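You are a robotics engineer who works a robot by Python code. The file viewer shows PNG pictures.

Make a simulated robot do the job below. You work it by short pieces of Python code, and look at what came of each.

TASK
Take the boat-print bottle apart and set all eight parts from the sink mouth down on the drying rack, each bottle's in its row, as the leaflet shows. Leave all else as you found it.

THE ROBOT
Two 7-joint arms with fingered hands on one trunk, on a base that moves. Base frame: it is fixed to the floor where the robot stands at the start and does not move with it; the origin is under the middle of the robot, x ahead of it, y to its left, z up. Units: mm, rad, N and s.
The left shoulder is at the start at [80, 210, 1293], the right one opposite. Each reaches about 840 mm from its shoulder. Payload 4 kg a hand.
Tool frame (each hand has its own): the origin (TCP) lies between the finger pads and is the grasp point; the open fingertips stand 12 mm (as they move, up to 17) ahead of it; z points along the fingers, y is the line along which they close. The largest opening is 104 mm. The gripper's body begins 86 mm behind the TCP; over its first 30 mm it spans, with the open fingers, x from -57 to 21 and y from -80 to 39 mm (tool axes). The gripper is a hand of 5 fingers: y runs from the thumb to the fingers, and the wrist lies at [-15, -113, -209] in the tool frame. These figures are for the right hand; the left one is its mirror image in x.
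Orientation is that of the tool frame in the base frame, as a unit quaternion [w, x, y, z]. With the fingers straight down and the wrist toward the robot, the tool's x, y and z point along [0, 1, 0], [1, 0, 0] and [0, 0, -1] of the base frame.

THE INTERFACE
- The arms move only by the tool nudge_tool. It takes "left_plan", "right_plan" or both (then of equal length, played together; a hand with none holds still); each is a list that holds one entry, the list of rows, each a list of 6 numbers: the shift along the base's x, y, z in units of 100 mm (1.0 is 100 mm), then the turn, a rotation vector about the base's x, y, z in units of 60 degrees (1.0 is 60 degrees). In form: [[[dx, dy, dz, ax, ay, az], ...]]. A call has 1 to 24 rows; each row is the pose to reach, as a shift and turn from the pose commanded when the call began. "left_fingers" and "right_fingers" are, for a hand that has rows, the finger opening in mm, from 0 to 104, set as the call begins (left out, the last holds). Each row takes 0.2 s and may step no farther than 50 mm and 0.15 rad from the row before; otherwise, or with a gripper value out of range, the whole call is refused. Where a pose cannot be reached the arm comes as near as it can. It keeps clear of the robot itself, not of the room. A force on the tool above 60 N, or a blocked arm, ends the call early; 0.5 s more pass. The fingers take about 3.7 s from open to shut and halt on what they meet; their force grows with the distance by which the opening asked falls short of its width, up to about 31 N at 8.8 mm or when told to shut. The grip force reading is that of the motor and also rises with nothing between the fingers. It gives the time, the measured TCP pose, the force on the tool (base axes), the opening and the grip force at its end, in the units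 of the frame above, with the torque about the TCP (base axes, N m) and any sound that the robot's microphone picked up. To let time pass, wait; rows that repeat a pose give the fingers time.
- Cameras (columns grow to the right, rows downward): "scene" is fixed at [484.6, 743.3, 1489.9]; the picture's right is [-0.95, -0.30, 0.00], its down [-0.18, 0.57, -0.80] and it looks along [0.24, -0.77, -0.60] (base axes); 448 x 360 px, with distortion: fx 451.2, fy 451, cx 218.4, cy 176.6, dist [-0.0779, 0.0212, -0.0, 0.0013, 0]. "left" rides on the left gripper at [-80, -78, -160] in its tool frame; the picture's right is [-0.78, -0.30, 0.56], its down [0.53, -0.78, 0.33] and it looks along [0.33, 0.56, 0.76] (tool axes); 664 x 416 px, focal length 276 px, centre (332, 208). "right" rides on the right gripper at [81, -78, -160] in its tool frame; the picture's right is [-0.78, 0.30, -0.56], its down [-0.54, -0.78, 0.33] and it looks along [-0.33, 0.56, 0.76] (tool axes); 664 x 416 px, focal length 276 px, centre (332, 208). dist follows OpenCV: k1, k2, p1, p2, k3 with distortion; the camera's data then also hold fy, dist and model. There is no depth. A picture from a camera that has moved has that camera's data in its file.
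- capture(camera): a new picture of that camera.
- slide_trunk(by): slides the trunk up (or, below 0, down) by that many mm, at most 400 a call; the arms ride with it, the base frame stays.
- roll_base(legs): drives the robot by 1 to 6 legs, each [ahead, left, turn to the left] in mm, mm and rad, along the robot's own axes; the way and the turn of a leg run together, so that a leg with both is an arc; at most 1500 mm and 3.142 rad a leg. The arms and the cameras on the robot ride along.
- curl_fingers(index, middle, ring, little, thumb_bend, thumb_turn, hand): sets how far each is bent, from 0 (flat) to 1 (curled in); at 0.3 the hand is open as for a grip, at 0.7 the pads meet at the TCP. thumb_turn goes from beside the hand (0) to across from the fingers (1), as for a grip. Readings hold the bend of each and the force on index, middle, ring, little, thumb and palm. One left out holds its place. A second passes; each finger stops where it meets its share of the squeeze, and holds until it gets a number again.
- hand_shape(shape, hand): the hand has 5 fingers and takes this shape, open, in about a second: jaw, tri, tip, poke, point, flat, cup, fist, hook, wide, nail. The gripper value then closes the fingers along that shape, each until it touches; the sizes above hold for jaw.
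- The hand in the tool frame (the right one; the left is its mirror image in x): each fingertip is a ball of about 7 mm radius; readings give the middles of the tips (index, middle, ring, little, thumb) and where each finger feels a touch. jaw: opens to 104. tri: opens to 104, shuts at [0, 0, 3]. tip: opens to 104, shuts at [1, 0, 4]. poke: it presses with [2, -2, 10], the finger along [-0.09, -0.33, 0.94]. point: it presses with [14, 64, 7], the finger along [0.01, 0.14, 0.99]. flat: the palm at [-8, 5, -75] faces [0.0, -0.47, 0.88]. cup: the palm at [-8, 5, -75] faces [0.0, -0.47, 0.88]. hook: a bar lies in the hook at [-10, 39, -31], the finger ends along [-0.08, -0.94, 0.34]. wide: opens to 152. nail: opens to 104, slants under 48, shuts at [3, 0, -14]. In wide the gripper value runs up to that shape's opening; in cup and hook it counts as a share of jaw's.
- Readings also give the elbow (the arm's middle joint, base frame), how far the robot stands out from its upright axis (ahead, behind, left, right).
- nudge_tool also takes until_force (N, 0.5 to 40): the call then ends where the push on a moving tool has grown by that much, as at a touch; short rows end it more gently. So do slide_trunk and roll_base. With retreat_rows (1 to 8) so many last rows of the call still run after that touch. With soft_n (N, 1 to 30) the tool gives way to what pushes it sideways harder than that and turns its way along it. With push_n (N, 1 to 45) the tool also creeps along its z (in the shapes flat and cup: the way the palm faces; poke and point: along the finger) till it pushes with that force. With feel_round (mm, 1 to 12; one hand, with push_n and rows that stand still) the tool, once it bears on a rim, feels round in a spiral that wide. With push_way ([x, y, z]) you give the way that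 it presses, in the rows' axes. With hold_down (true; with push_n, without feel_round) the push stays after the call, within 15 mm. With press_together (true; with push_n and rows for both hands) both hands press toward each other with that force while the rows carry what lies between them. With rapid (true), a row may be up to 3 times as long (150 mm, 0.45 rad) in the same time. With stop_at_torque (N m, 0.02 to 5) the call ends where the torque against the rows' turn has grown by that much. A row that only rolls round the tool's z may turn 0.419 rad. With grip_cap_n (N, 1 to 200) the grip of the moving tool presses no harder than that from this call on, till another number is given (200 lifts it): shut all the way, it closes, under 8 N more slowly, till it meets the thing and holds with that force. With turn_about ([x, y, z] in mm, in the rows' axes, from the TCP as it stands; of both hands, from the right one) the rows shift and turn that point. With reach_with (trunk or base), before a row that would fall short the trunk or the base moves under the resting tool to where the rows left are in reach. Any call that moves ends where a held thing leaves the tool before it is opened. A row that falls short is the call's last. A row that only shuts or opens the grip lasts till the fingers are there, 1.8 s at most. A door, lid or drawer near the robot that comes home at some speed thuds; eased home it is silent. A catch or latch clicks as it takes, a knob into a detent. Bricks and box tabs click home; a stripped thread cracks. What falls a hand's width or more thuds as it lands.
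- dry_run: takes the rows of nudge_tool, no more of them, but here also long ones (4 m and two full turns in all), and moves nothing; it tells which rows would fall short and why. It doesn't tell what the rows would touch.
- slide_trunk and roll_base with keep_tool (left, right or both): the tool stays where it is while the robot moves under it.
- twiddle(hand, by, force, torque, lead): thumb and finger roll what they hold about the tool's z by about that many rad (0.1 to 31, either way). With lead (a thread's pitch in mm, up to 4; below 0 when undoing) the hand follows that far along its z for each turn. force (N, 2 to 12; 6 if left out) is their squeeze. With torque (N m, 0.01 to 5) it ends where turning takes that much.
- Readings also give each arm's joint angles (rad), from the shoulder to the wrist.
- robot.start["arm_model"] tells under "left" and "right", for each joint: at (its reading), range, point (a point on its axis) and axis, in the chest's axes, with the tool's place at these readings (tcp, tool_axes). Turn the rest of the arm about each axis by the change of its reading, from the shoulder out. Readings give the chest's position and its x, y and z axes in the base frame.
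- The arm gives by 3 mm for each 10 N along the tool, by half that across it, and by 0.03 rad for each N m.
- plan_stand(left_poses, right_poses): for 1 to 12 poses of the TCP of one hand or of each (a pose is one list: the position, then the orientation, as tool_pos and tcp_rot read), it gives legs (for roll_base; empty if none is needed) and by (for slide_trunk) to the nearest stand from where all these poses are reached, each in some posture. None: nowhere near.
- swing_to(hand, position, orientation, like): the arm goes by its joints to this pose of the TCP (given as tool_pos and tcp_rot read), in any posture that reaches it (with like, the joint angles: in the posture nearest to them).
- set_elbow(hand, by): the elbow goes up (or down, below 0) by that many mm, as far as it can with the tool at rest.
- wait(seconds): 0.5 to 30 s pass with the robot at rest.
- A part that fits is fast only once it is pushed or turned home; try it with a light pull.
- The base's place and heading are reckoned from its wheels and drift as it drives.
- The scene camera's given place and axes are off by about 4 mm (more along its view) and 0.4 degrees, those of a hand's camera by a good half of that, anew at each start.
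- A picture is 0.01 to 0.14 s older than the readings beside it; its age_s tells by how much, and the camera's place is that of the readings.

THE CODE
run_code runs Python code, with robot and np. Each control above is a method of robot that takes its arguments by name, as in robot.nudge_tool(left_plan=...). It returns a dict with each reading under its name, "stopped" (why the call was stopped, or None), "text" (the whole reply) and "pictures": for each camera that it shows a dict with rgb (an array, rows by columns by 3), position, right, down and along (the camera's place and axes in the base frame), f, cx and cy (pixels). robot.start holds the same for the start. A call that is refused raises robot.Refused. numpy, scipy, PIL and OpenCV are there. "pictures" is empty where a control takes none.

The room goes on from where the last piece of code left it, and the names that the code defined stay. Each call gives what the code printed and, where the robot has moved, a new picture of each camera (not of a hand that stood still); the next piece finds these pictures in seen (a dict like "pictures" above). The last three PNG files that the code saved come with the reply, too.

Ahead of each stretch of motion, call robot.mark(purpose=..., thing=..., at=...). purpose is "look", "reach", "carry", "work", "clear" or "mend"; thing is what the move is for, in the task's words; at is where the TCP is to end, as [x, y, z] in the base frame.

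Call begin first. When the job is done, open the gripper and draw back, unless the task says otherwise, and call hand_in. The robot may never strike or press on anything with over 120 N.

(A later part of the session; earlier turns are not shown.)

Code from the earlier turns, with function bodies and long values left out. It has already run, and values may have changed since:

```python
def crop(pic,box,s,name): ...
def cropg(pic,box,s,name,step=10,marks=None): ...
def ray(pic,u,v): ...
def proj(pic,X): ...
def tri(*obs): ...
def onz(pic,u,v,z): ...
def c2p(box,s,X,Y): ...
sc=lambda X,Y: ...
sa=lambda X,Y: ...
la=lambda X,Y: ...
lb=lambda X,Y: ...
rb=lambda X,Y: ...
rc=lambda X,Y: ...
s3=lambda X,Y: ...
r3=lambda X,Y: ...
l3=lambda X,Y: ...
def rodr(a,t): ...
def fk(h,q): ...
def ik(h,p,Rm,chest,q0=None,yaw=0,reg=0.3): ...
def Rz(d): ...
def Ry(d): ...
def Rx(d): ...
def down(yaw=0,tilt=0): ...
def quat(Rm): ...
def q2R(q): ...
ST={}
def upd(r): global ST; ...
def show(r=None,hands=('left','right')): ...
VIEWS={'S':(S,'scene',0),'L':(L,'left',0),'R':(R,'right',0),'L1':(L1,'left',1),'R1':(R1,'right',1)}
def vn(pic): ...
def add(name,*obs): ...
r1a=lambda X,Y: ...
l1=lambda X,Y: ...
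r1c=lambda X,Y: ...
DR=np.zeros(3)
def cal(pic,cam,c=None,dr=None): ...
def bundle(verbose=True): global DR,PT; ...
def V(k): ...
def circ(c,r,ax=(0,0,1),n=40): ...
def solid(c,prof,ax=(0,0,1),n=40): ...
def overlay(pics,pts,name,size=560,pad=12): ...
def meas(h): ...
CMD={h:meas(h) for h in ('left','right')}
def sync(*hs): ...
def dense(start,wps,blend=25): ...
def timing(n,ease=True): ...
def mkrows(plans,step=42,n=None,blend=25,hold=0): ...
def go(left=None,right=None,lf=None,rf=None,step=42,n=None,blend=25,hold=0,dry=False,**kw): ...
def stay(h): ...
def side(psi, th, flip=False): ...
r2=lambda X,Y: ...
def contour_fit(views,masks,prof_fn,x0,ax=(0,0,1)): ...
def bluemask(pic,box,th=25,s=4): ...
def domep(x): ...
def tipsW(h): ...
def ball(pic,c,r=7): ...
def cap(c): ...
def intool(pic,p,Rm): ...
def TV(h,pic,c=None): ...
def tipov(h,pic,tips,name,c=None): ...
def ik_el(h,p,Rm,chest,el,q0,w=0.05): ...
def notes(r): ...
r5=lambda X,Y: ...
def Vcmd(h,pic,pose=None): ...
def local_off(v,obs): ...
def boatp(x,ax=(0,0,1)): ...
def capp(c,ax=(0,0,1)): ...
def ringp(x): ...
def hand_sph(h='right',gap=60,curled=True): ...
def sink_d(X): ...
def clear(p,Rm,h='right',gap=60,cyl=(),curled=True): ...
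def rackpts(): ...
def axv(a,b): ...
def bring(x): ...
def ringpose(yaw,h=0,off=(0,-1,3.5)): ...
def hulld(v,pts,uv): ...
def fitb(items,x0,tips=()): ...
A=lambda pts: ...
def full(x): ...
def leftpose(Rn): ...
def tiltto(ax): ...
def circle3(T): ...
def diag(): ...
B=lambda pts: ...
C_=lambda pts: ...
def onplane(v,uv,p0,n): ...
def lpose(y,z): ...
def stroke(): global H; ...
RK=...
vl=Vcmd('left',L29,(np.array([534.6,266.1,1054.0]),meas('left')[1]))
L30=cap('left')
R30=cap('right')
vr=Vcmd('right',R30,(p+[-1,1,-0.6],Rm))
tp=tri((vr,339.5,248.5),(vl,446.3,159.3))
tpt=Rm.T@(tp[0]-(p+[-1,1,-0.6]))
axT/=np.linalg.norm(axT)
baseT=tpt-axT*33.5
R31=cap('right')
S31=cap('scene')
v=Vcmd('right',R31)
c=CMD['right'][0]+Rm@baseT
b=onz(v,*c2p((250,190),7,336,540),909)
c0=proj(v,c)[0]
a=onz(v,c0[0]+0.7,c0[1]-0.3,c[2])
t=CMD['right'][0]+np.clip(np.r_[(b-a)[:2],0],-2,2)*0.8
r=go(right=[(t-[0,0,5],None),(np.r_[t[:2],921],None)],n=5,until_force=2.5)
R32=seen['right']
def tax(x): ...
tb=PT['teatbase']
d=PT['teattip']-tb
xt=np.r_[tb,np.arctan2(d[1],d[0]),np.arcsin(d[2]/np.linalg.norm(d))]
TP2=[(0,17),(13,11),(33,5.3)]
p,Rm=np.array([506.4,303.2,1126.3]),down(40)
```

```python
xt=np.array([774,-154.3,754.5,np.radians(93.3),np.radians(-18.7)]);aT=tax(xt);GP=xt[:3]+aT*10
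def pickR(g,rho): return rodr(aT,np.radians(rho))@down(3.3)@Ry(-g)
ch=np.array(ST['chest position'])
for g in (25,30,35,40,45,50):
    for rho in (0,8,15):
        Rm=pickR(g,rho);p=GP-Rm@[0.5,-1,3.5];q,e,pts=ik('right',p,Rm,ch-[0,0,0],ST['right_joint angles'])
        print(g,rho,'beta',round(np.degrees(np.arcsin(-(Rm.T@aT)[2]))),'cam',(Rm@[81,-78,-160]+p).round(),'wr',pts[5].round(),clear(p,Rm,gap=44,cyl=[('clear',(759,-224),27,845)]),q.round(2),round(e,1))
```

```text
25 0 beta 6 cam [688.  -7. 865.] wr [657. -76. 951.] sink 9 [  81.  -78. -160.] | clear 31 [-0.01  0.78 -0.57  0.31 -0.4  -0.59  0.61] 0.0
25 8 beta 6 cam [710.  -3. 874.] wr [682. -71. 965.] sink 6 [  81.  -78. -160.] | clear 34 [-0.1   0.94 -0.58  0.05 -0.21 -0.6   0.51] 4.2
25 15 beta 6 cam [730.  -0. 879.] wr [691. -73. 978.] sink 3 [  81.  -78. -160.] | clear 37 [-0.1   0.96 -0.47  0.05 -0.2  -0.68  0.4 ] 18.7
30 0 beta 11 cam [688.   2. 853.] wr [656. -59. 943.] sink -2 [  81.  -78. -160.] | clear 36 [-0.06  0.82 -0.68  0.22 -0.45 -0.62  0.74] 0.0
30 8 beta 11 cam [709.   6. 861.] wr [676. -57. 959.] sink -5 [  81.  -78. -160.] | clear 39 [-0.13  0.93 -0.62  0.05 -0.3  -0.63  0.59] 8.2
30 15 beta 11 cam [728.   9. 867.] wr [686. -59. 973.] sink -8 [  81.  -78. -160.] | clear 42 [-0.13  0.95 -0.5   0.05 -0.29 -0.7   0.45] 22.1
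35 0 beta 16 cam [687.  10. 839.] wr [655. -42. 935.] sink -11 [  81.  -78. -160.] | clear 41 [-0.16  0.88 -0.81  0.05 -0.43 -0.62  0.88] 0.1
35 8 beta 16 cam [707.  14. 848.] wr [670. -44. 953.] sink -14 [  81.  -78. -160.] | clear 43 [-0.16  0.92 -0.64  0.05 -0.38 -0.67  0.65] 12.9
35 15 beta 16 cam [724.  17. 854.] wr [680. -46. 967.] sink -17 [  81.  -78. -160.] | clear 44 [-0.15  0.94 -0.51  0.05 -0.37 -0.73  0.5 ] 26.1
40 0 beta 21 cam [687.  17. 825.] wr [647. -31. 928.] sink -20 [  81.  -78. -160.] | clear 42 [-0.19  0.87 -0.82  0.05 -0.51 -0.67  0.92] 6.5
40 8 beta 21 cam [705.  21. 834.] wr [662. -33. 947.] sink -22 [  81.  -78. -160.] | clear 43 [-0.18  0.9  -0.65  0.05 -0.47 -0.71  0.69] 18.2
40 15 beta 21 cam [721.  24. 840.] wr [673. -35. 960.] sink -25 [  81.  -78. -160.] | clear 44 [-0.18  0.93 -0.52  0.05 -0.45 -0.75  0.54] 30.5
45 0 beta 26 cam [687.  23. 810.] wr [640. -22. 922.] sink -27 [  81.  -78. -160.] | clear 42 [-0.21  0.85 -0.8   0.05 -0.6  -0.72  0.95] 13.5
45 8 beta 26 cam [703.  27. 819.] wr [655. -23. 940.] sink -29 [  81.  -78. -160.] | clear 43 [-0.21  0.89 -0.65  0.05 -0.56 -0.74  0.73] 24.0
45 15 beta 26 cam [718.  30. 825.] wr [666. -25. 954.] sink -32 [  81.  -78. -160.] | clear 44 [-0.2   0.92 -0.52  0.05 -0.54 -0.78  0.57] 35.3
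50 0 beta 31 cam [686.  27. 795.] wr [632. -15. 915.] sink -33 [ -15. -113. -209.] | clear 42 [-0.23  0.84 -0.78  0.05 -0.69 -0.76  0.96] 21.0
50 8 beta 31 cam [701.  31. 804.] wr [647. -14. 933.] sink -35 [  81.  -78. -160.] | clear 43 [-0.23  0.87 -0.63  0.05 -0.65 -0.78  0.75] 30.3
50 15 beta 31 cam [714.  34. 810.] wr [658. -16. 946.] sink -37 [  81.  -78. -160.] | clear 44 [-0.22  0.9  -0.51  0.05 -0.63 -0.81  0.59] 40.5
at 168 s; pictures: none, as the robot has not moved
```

```python
robot.mark(purpose='clear',thing='boat bottle teat on the rack',at=[660,60,985])
go(right=stay('right'),rf=40,n=1)
p=CMD['right'][0];RP=pickR(20,0);PP=GP-RP@[0.5,-1,3.5]
robot.mark(purpose='reach',thing='loose teat in the sink',at=PP.round().tolist())
r=go(right=[(p+[0,0,60],None),((745,-110,935),pickR(14,0))],blend=20);notes(r)
r=upd(robot.hand_shape(shape='tip',hand='right'));show(r,['right']);print(r['right_bend'])
print(clear(PP,RP,gap=46,cyl=[('clear',(759,-224),27,845)]),clear(PP+[0,0,40],RP,gap=46,cyl=[('clear',(759,-224),27,845)]),clear(PP+[0,0,100],RP,gap=70,cyl=[('clear',(759,-224),27,845)]))
go(right=[(PP+[0,0,110],RP),(PP+[0,0,30],None),(PP,None)],dry=True)
```

```text
stopped None t 169.5 chest [116.3, 80.7, 1305.4]
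right [648.2, 103.7, 925.8] [0.007, 0.537, 0.844, 0.016] F [-0.3, -0.1, 0.3] T [0.01, 0.01, 0.0] gap 38.2 grip 0.0
   ff [0.0, 0.0, 0.0, 0.0, 0.0, 0.0] tips [[8.5, 26.3, 3.6], [-8.8, 27.1, 4.0], [-25.4, -6.3, -56.5], [-36.9, -8.4, -62.9], [-0.7, -27.7, 2.8]]
   q [-0.187, 0.452, -0.367, 1.436, 0.08, -1.18, 0.136] elbow [307.0, -117.4, 1030.3]
stopped None t 172.1 chest [116.5, 80.3, 1305.4]
right [742.4, -110.4, 934.8] [0.09, 0.683, 0.721, -0.081] F [0.8, 0.8, 0.2] T [0.03, 0.01, -0.02] gap 38.2 grip 0.1
   ff [0.0, 0.1, 0.0, 0.0, 0.0, 0.0] tips [[8.5, 26.3, 3.6], [-8.8, 27.1, 4.0], [-26.2, -6.2, -55.5], [-36.3, -7.7, -62.4], [-0.7, -27.7, 2.8]]
   q [0.052, 0.597, -0.267, 1.253, -0.152, -1.208, 0.091] elbow [346.4, -142.9, 1046.3]
[]
stopped None t 173.0 chest [116.6, 80.3, 1305.4]
right [742.6, -111.7, 935.1] [0.09, 0.683, 0.721, -0.081] F [0.7, -0.5, 0.2] T [0.04, 0.03, 0.01] gap 98.4 grip 0.0
   ff [0.0, 0.1, 0.0, 0.0, 0.1, 0.0] tips [[-0.3, 59.0, 1.8], [-9.1, -3.9, -43.7], [-26.2, -6.2, -55.5], [-36.3, -7.7, -62.4], [-0.4, -59.7, 1.6]]
   q [0.052, 0.595, -0.267, 1.251, -0.152, -1.206, 0.091] elbow [344.8, -147.0, 1047.9]
[0.3, 0.91, 0.95, 0.96, 0.34, 0.98]
sink 20 [  81.  -78. -160.] | clear 25 sink 25 [  81.  -78. -160.] | clear 27 sink 67 [  81.  -78. -160.] | clear 44
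every row is in reach
right fingertips at the last pose, as now bent (base frame): [[832.0, -141.0, 753.0], [768.0, -137.0, 799.0], [766.0, -149.0, 815.0], [765.0, -157.0, 825.0], [714.0, -148.0, 753.0]]
right 0 [ 751. -117.  920.] 0.0 [ 0.06  0.62 -0.27  1.16 -0.17 -1.15  0.09] el [ 351. -144. 1050.] wr [ 635.  -83. 1126.]
right 3 [ 774. -144.  827.] 0.0 [ 0.05  0.66 -0.3   0.76 -0.29 -0.82  0.2 ] el [ 363. -144. 1058.] wr [ 658.  -93. 1029.]
right 6 [ 774. -144.  755.] 0.0 [-0.    0.75 -0.33  0.37 -0.41 -0.55  0.43] el [ 384. -135. 1073.] wr [658. -93. 957.]
at 173 s; pictures: scene, right
```

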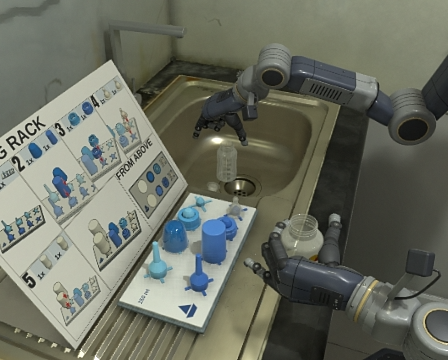

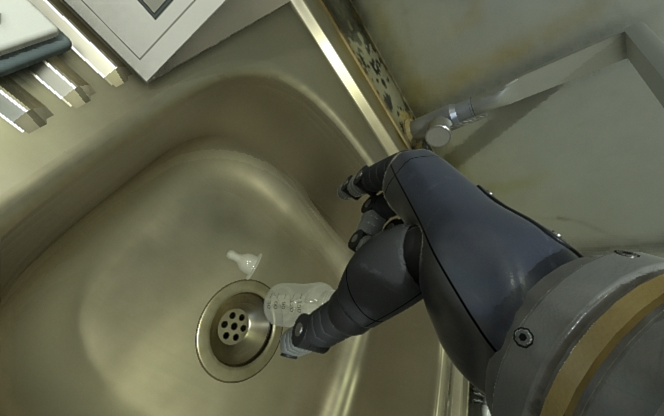

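```python
CMD['right']=(np.array([743.0,-110.7,935]),CMD['right'][1])
r=go(right=[(PP+[0,8,110],RP),(PP+[0,4,30],None)],rf=46,n=9);notes(r)
R33=cap('right');VIEWS['R33']=(R33,'right',1);TP2=[(0,17.7),(13,12),(33.5,5.3)]
overlay([V('R33'),Vcmd('right',R33)],solid(xt[:3],TP2,aT),'a.png',size=800,pad=25);print(CMD['right'][0])
```

```text
stopped None t 175.3 chest [116.8, 80.3, 1305.4]
right [774.5, -139.4, 785.8] [0.127, 0.675, 0.718, -0.116] F [0.0, -0.2, 0.1] T [0.0, 0.03, 0.0] gap 45.1 grip 0.0
   ff [0.0, 0.1, 0.0, 0.1, 0.0, 0.1] tips [[-0.4, 29.9, 3.1], [-9.1, -3.6, -47.4], [-26.2, -6.2, -55.5], [-36.5, -7.7, -60.2], [-0.3, -31.4, 2.2]]
   q [0.017, 0.679, -0.3, 0.599, -0.353, -0.681, 0.309] elbow [367.1, -139.8, 1058.6]
[]
a.png (239, 213, 343, 317) 7.6923076923076925
a.png (239, 211, 343, 315) 7.6923076923076925
[ 774.411 -140.06   784.754]
at 175 s; pictures: scene, right, a.png
```

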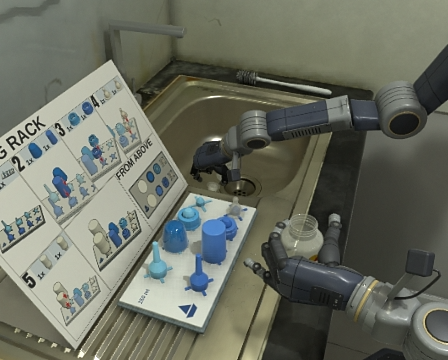

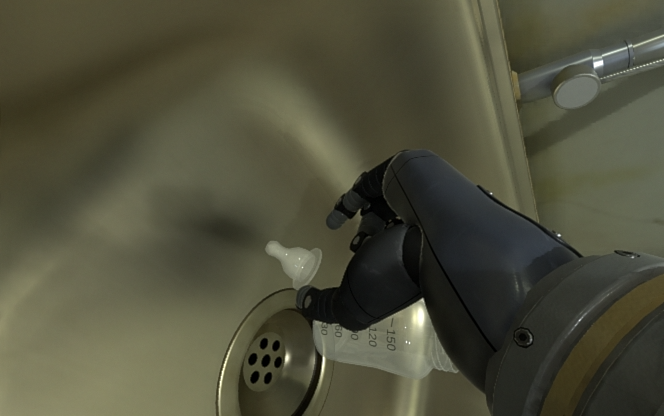

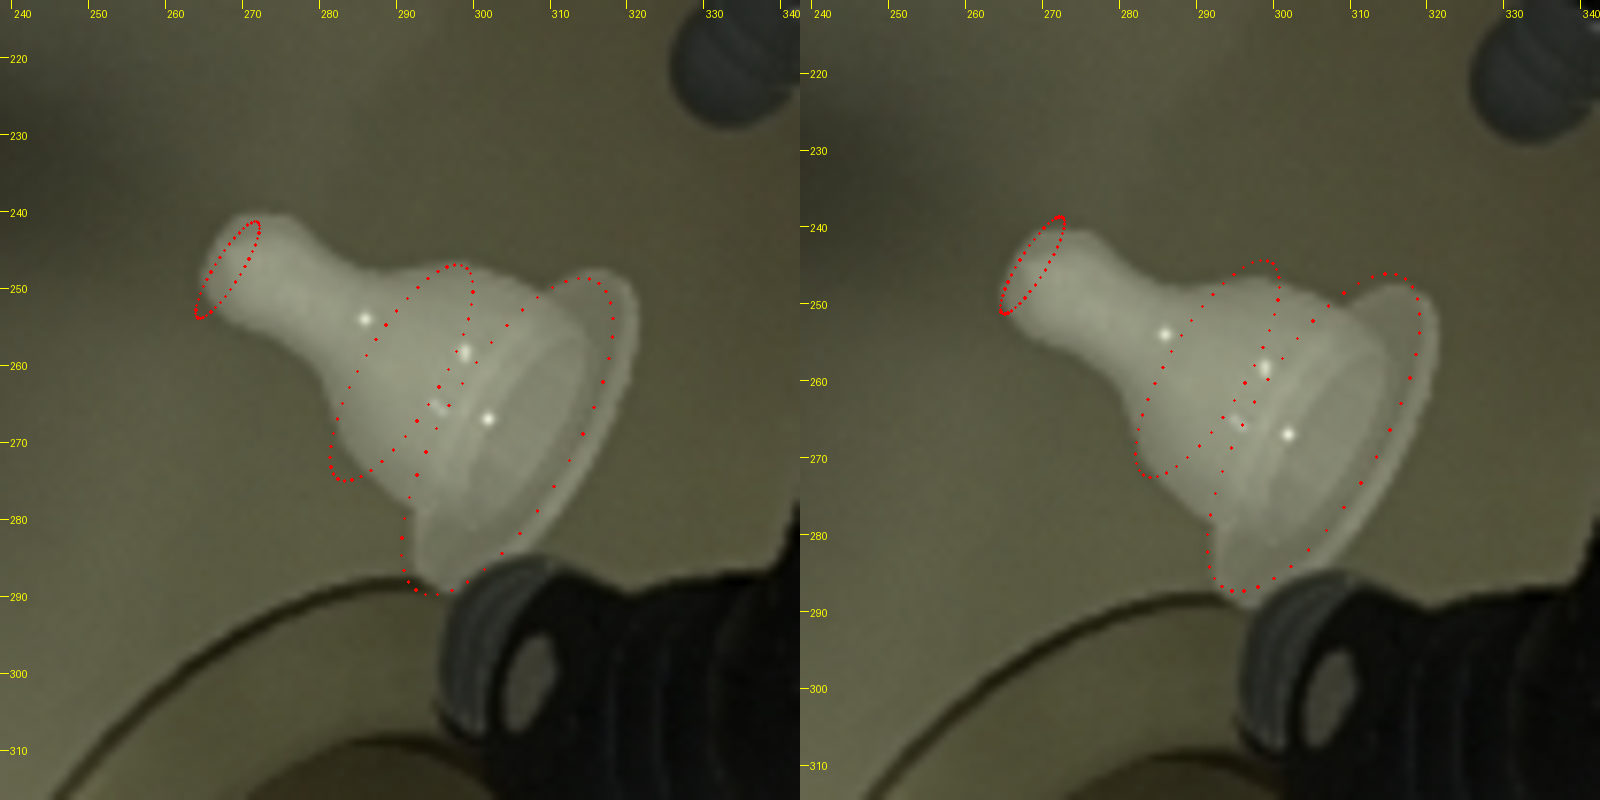

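```python
v=Vcmd('right',R33);g0=proj(v,GP)[0];GP2=onz(v,g0[0]+1.8,g0[1]+1.4,GP[2]-0.5)+aT*0.3;print(GP,GP2)
PINT=np.array([-0.2,-0.7,3.0]);PP=GP2-RP@PINT
r=go(right=[(PP,None)],n=4);notes(r)
r=go(right=stay('right'),rf=0,n=1,grip_cap_n=4);print(r.get('right_touch'),r.get('right_mean force'))
R34=cap('right');overlay([Vcmd('right',R34)],solid(GP2-aT*10.3,TP2,aT),'a.png',size=800,pad=25)
```

```text
[ 773.455 -144.844  751.294] [ 773.884 -147.216  750.704]
stopped None t 176.4 chest [116.8, 80.2, 1305.4]
right [775.4, -144.0, 753.8] [0.127, 0.675, 0.717, -0.117] F [-0.4, 0.6, 0.3] T [0.0, -0.03, 0.01] gap 45.1 grip 0.1
   ff [0.0, 0.0, 0.1, 0.0, 0.0, 0.1] tips [[-0.4, 29.9, 3.1], [-9.1, -3.6, -47.4], [-26.2, -6.2, -55.5], [-36.5, -7.7, -60.2], [-0.3, -31.4, 2.2]]
   q [0.002, 0.73, -0.309, 0.405, -0.415, -0.548, 0.414] elbow [377.4, -136.3, 1066.7]
[]
stopped None t 178.3 chest [116.8, 80.2, 1305.4]
right [775.3, -144.0, 753.9] [0.127, 0.675, 0.717, -0.117] F [-0.6, -0.5, 0.0] T [0.01, -0.01, 0.0] gap 19.7 grip 4.0
   ff [3.5, 0.0, 0.1, 0.0, 3.2, 0.0] tips [[0.4, 16.1, 4.2], [-8.3, -4.0, -50.9], [-25.2, -7.4, -59.4], [-35.5, -7.8, -65.1], [0.1, -17.1, 2.4]]
   q [0.002, 0.73, -0.309, 0.405, -0.415, -0.55, 0.412] elbow [377.4, -136.3, 1066.7]
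[[-0.2, 11.0, 1.3], None, None, None, [0.0, -10.6, 0.9]] [0.12, -0.02, -0.14]
a.png (266, 205, 374, 313) 7.407407407407407
at 178 s; pictures: scene, right, a.png
```

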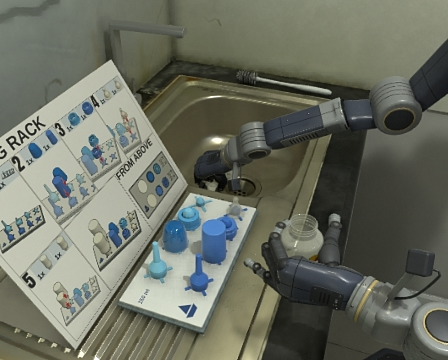

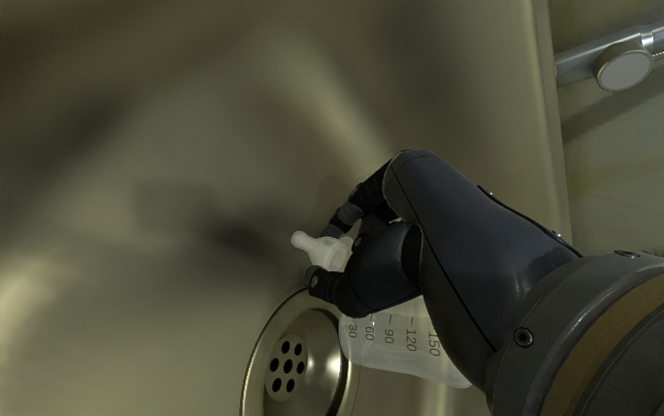

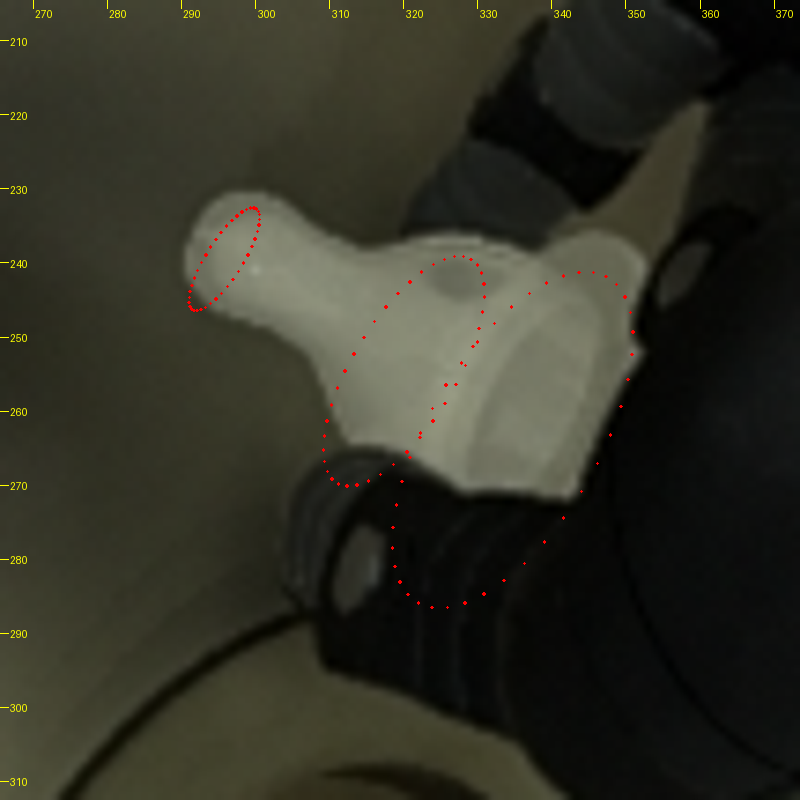

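```python
CMD['right']=(np.array([775.1,-145.2,754]),RP)
RQ=down(-8)@Ry(56);PEG=np.array([723,98.5,909.])
RK=[('Dcap',(653,222),21,974),('Lcap',(727,218),22,958),('Lring',(723,156),23,942),('Dring',(650,160),21,942),('Dteat',(647,102),17,948)]
print(clear(PEG+[0,0,10],RQ,gap=40,cyl=RK),RQ@[1,0,0])
def leaf(p,Rm,h='right',gap=50,curled=True):
    s=hand_sph(h,gap,curled);X=s[:,:3]@Rm.T+p;n=np.cross(PT['planFR']-PT['planNR'],PT['planNL']-PT['planNR']);n/=np.linalg.norm(n);n*=-np.sign(n[0]);return ((X-PT['planNR'])@n-s[:,3]).min().round()
print('leaf',leaf(PEG+[0,0,10],RQ,gap=40))
p=CMD['right'][0];wps=[(p+[0,3,120],None),((740,-70,965),down(-2)@Ry(10)),(PEG+[0,-10,62],RQ),(PEG+[0,4,42],None)]
rows,poses=mkrows({'right':wps},38,None,25)
for pp,RR_ in poses['right']: print(pp.round(),clear(pp,RR_,gap=24,cyl=[('clear',(759,-224),27,845)]+RK[-1:]),leaf(pp,RR_,gap=24))
robot.mark(purpose='carry',thing='loose teat to its peg on the drying rack',at=[723,99,919])
r=go(right=wps,step=38);notes(r);print(r.get('right_touch'))
R35=cap('right');S35=cap('scene');v=Vcmd('right',R35);vs=cal(S35,'scene',None,DR)
cropg(R35,(260,190,400,330),7,'a.png',marks=proj(v,rackpts()));cropg(S35,(160,150,240,230),10,'b.png')
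```

```text
sink -2 [-46.  15. -48.] | Dcap 94 | Lcap 85 | Lring 25 | Dring 41 | Dteat 13 [0.078 0.554 0.829]
leaf 14.0
[ 775. -145.  772.] sink 22 [  81.  -78. -160.] | clear 25 | Dteat 89 -103.0
[ 775. -144.  807.] sink 31 [  81.  -78. -160.] | clear 33 | Dteat 88 -85.0
[ 775. -143.  843.] sink 56 [  81.  -78. -160.] | clear 42 | Dteat 89 -67.0
[ 773. -139.  874.] sink 84 [  81.  -78. -160.] | clear 52 | Dteat 96 -50.0
[ 767. -126.  895.] sink 105 [  9.  41. -35.] | clear 73 | Dteat 112 -34.0
[ 760. -111.  913.] sink 110 [  9.  41. -35.] | clear 93 | Dteat 130 -18.0
[753. -97. 931.] sink 107 [ 9. 19.  4.] | clear 114 | Dteat 151 -2.0
[746. -82. 950.] sink 100 [ 9. 19.  4.] | clear 137 | Dteat 169 13.0
[740. -66. 963.] sink 93 [ 9. 19.  4.] | clear 157 | Dteat 156 25.0
[737. -46. 966.] sink 80 [ 9. 19.  4.] | clear 169 | Dteat 136 29.0
[735. -25. 967.] sink 69 [ 9. 19.  4.] | clear 175 | Dteat 116 31.0
[733.  -4. 968.] sink 60 [  0. -19.   3.] | clear 182 | Dteat 97 34.0
[731.  17. 968.] sink 53 [-9. 19.  4.] | clear 192 | Dteat 79 36.0
[728.  38. 969.] sink 51 [-9. 19.  4.] | clear 199 | Dteat 62 38.0
[726.  59. 970.] sink 52 [-9. 19.  4.] | clear 205 | Dteat 48 40.0
[724.  80. 970.] sink 51 [-9. 19.  4.] | clear 213 | Dteat 38 42.0
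[723.  95. 961.] sink 40 [-46.  15. -48.] | clear 218 | Dteat 32 38.0
[723. 102. 951.] sink 30 [-46.  15. -48.] | clear 218 | Dteat 23 33.0
stopped None t 182.3 chest [116.4, 80.5, 1305.7]
right [721.8, 102.9, 949.8] [-0.306, 0.666, 0.578, 0.357] F [-0.2, -0.1, -0.2] T [0.02, -0.01, -0.01] gap 19.4 grip 4.4
   ff [3.3, 0.0, 0.0, 0.0, 3.2, 0.0] tips [[0.4, 16.1, 4.2], [-8.7, -2.9, -54.3], [-25.6, -5.9, -62.2], [-36.8, -6.4, -68.2], [0.1, -17.1, 2.4]]
   q [-0.162, 0.387, -0.017, 1.23, 0.747, -0.705, 0.333] elbow [290.8, -113.8, 1019.9]
[]
[[-0.4, 11.1, 1.7], None, None, None, [-0.4, -11.1, 0.6]]
at 182 s; pictures: scene, right, a.png, b.png
```

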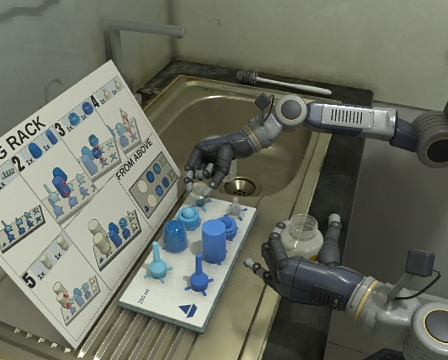

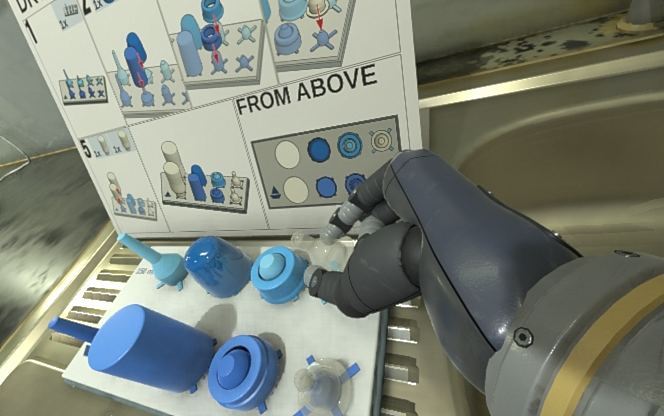

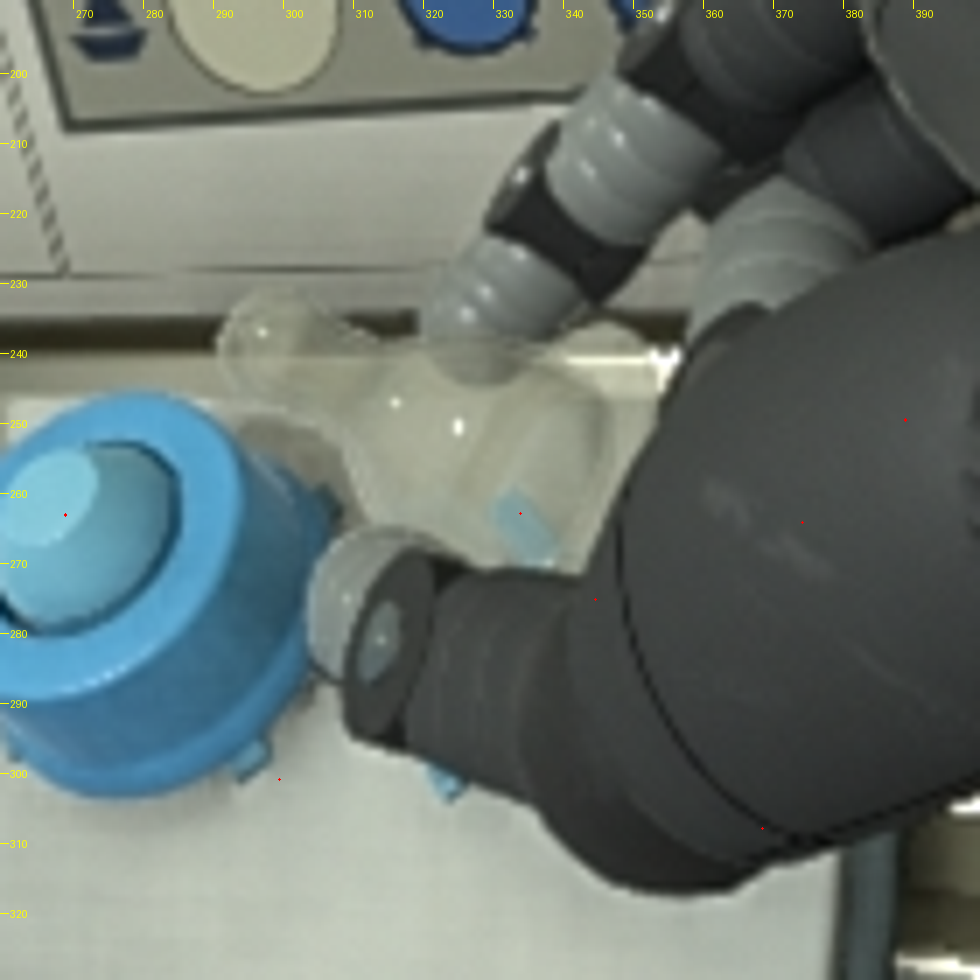

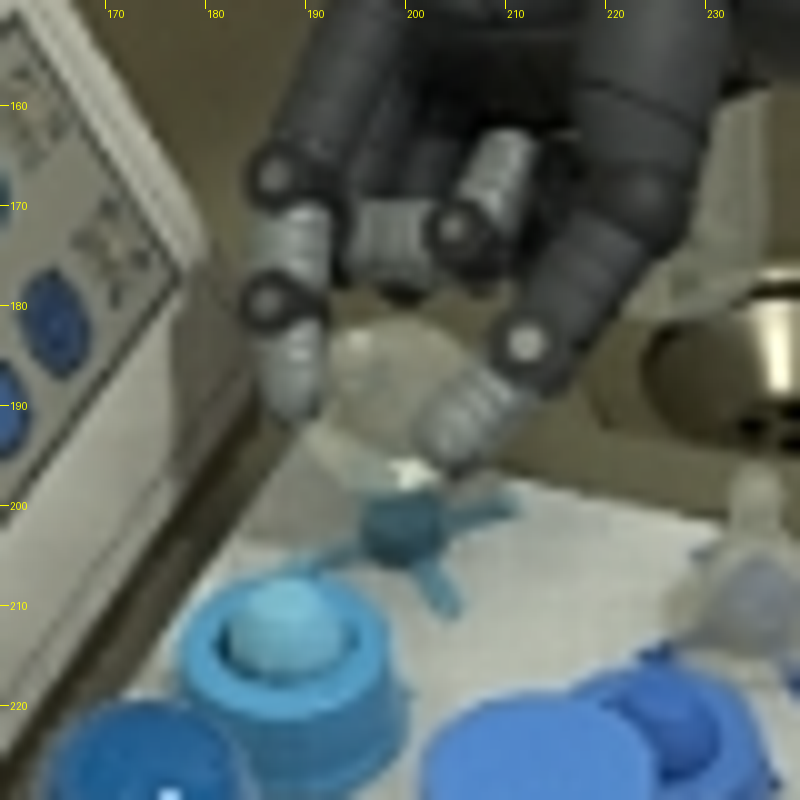

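```python
cropg(R35,(190,230,400,416),5,'a.png',marks=proj(v,rackpts()))
p,Rm=CMD['right']
print('tip',tri((v,297.5,238.8),(vs,195,186)), 'pinch pred in scene',proj(vs,[p+Rm@[0,16.1,3.5],p+Rm@[0,-17.1,2.5],PT['Lteat']]))
tipw=onplane(v,(297.5,238.8),p+Rm@[0,0.5,0],Rm[:,1]);print(Rm.T@(tipw-p))
```

```text
tip (array([724.4, 117.4, 966.3]), [1.7, 1.7]) pinch pred in scene [[189.75  186.719]
 [205.221 190.878]
 [199.528 197.471]]
[21.962  0.5    2.749]
at 182 s; pictures: a.png
```

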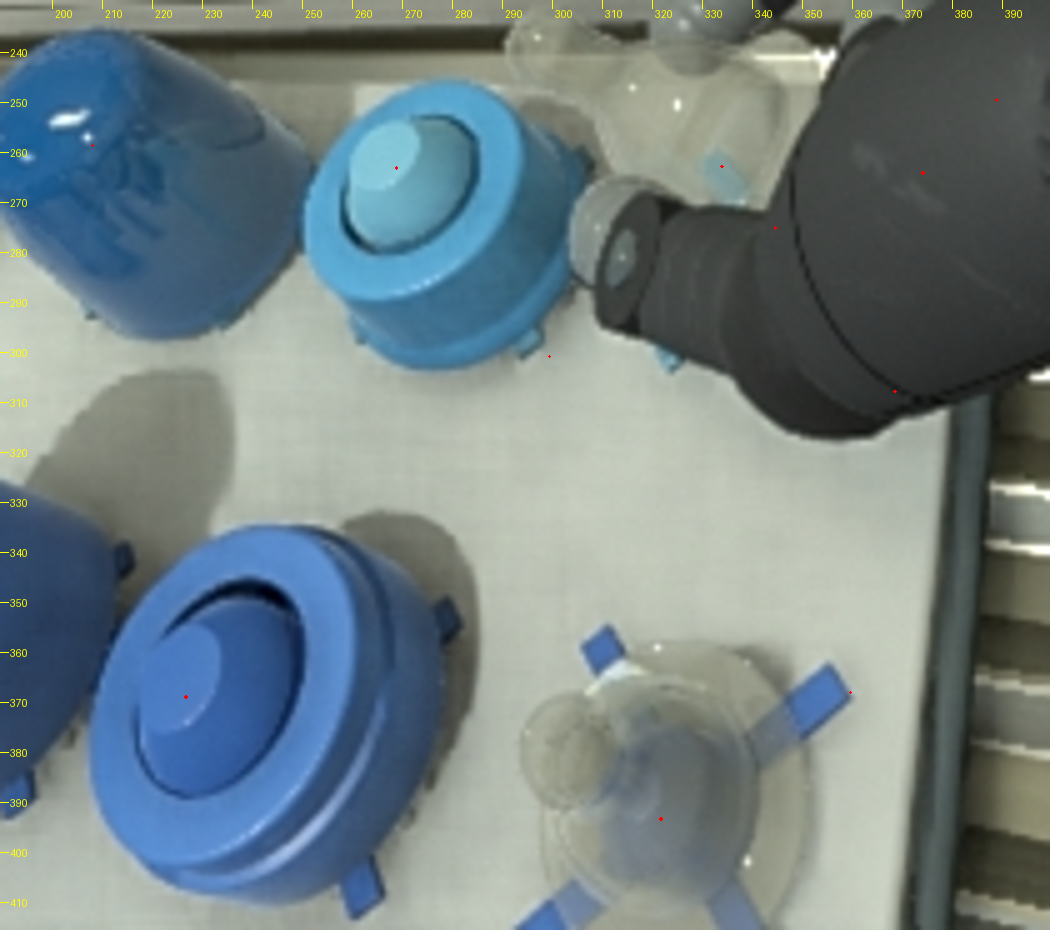

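```python
d,e=local_off(v,[('Lring',(266.3,260.2)),('Lteat_fl',(331,260.6)),('Dring',(224.8,364)),('Dteat_fr',(357,365)),('Lring_nr',(296.3,299.8))]);print(d,e)
PEG=(PT['Lteat_fl']+PT['Lteat_nr'])/2+d;print(PEG)
uh=Rm@[1,0,0];uh[2]=0;uh/=np.linalg.norm(uh)
def pin(dl,eu=16.5):
    a=np.radians(dl);z0=max(-2.7+17.7*np.sin(a),12.5*np.sin(a))
    return PEG+uh*(eu-17.7*np.cos(a)+10*np.sin(a))+[0,0,z0+10*np.cos(a)]
print([pin(a).round(1) for a in (40,30,20,10,0)])
r=go(right=[(pin(40)+[0,0,14],None),(pin(40)-[0,0,0.5],None)],n=4,until_force=2,blend=5);notes(r);print(r.get('right_touch'))
R36=cap('right');S36=cap('scene')
cropg(R36,(260,190,400,330),7,'a.png');cropg(S36,(160,160,240,240),10,'b.png')
```

```text
[1.709 2.285 0.607] 1.4137113656249198
[723.355 100.037 908.146]
[array([724.7, 109.3, 924.5]), array([724.2, 106.1, 923.1]), array([723.8, 103.3, 921.8]), array([723.5, 100.8, 920.2]), array([723.2,  98.8, 918.1])]
stopped stopped in row 4 (right hand): the force on the tool changed by as much as was asked; the commanded pose now lies on the row's line, as far along as the tool got t 184.3 chest [116.4, 80.5, 1305.7]
right [725.0, 108.1, 926.7] [-0.306, 0.666, 0.578, 0.357] F [-0.4, -0.5, -0.7] T [-0.01, -0.03, -0.01] gap 19.4 grip 4.1
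   ff [2.5, 0.0, 0.1, 0.0, 2.4, 0.0] tips [[-0.2, 15.0, 2.8], [-8.7, -2.9, -54.3], [-25.6, -5.9, -62.2], [-36.8, -6.4, -68.2], [0.8, -16.9, 2.7]]
   q [-0.175, 0.391, -0.024, 1.148, 0.799, -0.635, 0.269] elbow [290.2, -113.4, 1018.9]
["stopped in row 4 (right hand): the force on the tool changed by as much as was asked; the commanded pose now lies on the row's line, as far along as the tool got"]
[[-1.2, 10.3, 1.0], None, None, None, [-0.5, -9.5, 0.0]]
at 184 s; pictures: scene, right, a.png, b.png
```

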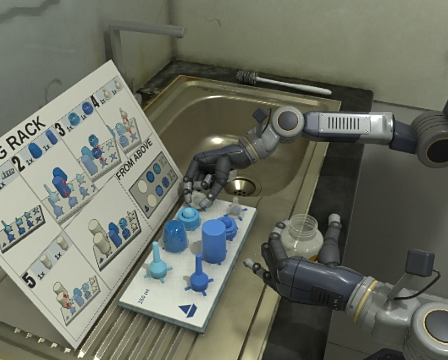

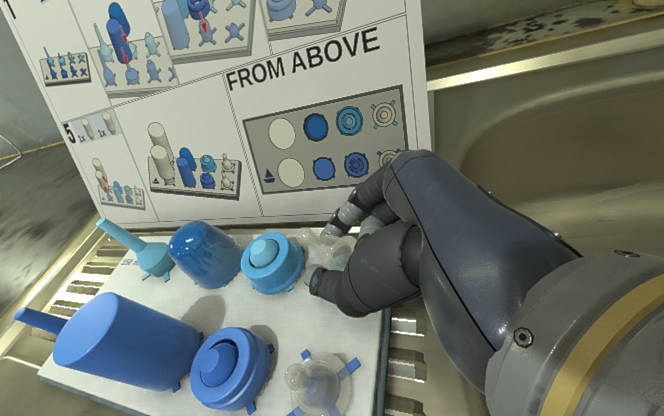

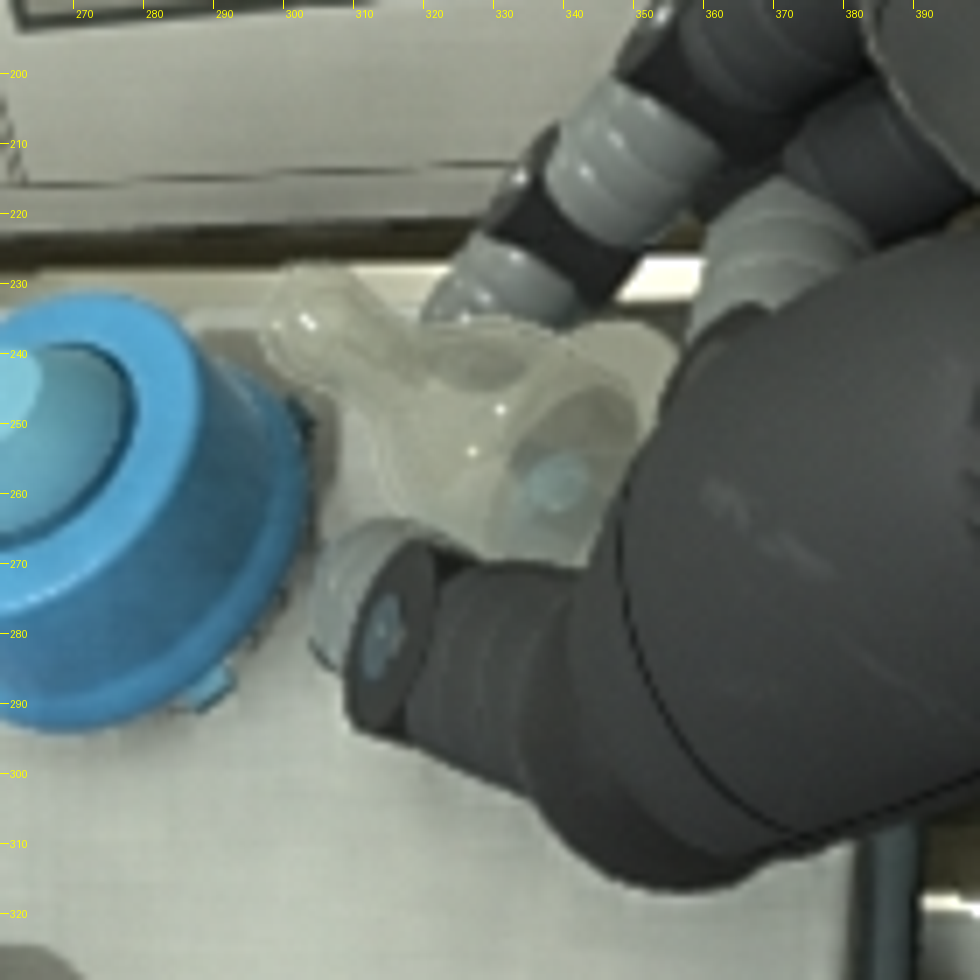

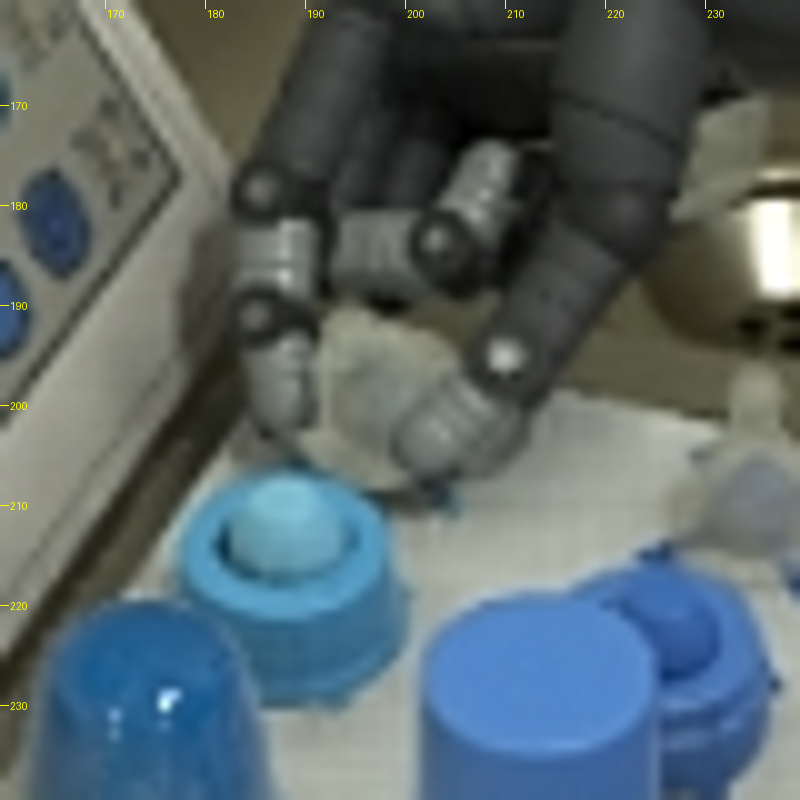

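```python
CMD['right']=(np.r_[pin(40)[:2],926.5],RQ)
p=CMD['right'][0]
r=go(right=[(p+[-0.5,-3.5,-1.8],None),(p+[-0.9,-6.2,-4.0],None)],n=3,blend=0,until_force=3);notes(r);print(r.get('right_touch'))
R36=cap('right');S36=cap('scene')
cropg(R36,(260,190,400,330),7,'a.png');cropg(S36,(160,160,240,240),10,'b.png')
```

```text
stopped None t 185.4 chest [115.8, 80.8, 1305.7]
right [722.8, 103.6, 923.5] [-0.306, 0.666, 0.578, 0.357] F [-1.4, 0.7, 0.4] T [0.01, 0.0, -0.06] gap 18.0 grip 3.2
   ff [1.1, 0.0, 0.0, 0.0, 3.3, 0.1] tips [[0.0, 14.9, 4.4], [-9.6, -3.5, -53.9], [-25.6, -5.9, -62.2], [-36.0, -7.6, -66.7], [0.7, -15.7, 1.8]]
   q [-0.162, 0.386, -0.023, 1.145, 0.822, -0.639, 0.239] elbow [285.9, -114.7, 1019.3]
[]
[[-0.9, 9.5, 1.2], None, None, None, [-3.3, -12.2, 2.0]]
at 185 s; pictures: scene, right, a.png, b.png
```

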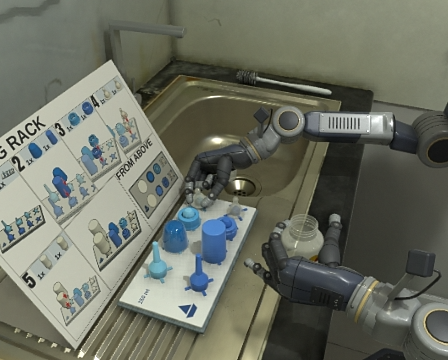

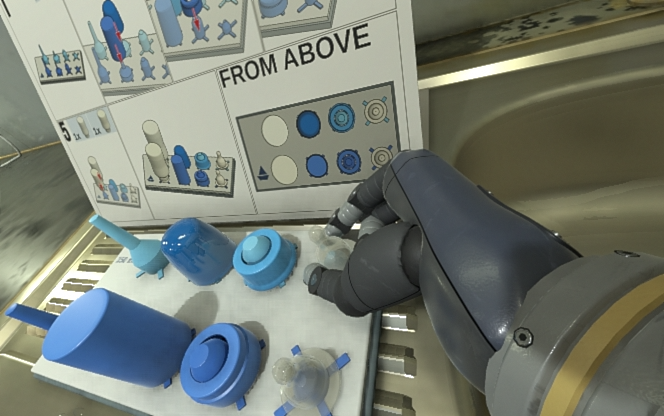

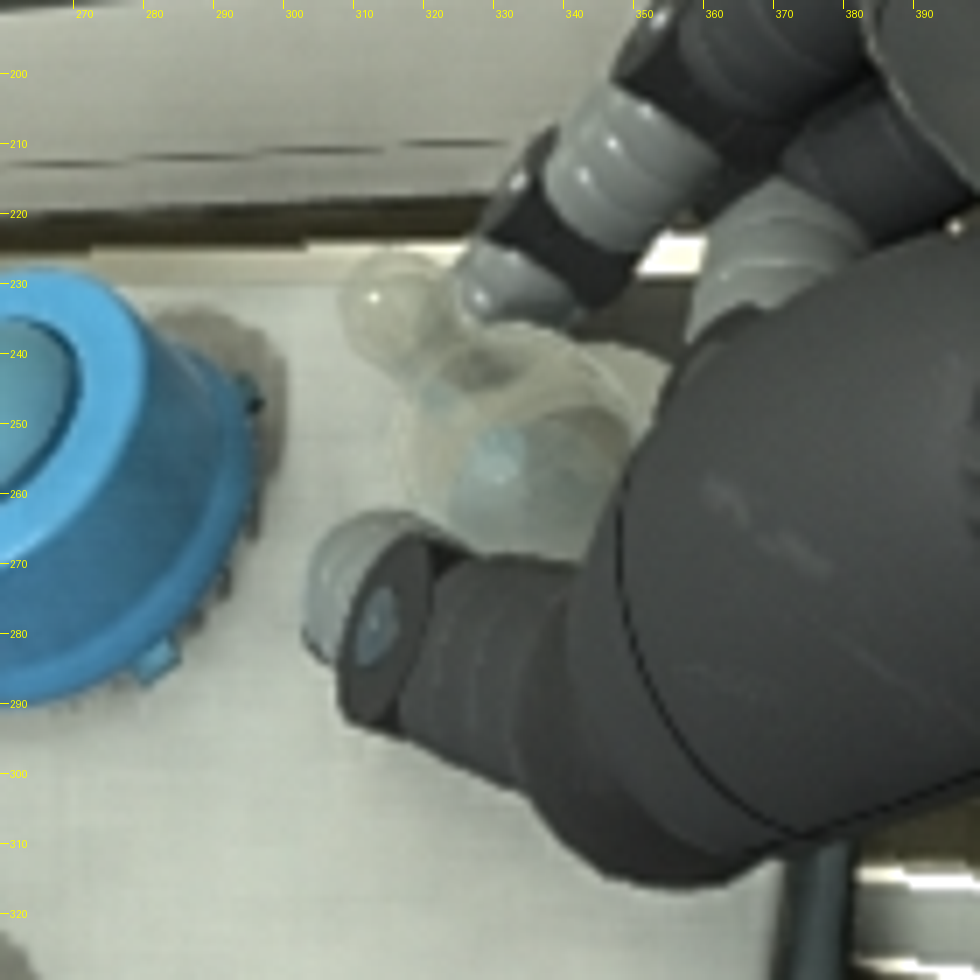

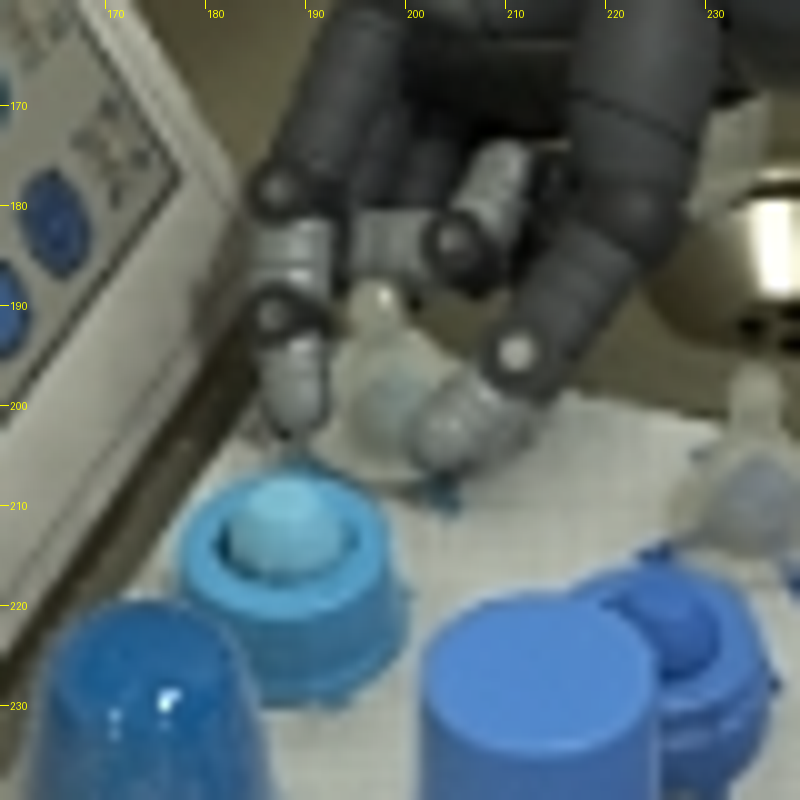

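```python
robot.mark(purpose='clear',thing='loose teat on the rack',at=[680,120,1080])
go(right=stay('right'),rf=44,n=1)
p=CMD['right'][0]
r=go(right=[(p+[0,-4,55],None),((640,170,1120),down(20))],blend=15,step=40);notes(r)
S37=cap('scene');R37=cap('right');cropg(S37,(140,170,260,280),8,'b.png');cropg(R37,(200,160,420,400),4,'a.png')
```

```text
stopped None t 186.8 chest [116.4, 80.5, 1305.7]
right [722.8, 103.7, 923.6] [-0.306, 0.666, 0.578, 0.357] F [-0.7, 0.1, 0.0] T [0.0, 0.01, -0.01] gap 44.1 grip 0.1
   ff [0.1, 0.0, 0.1, 0.1, 0.0, 0.0] tips [[-0.6, 29.6, 3.7], [-9.0, -3.5, -46.9], [-24.9, -6.7, -54.4], [-36.6, -8.7, -62.2], [-0.8, -29.9, 2.9]]
   q [-0.162, 0.386, -0.023, 1.145, 0.822, -0.641, 0.237] elbow [285.9, -114.7, 1019.3]
stopped None t 189.9 chest [116.6, 81.1, 1305.7]
right [640.1, 171.1, 1120.6] [0.003, 0.573, 0.819, 0.001] F [0.0, 0.1, 0.5] T [0.05, 0.0, -0.02] gap 43.7 grip 0.1
   ff [0.1, 0.0, 0.1, 0.1, 0.0, 0.0] tips [[-0.6, 29.6, 3.7], [-9.0, -3.5, -46.9], [-24.9, -6.7, -54.4], [-35.9, -7.9, -61.4], [-0.8, -29.9, 2.9]]
   q [-0.375, 0.941, -0.386, 1.456, 0.091, -1.731, 0.403] elbow [414.1, -53.8, 1114.2]
[]
at 190 s; pictures: scene, right, b.png, a.png
```

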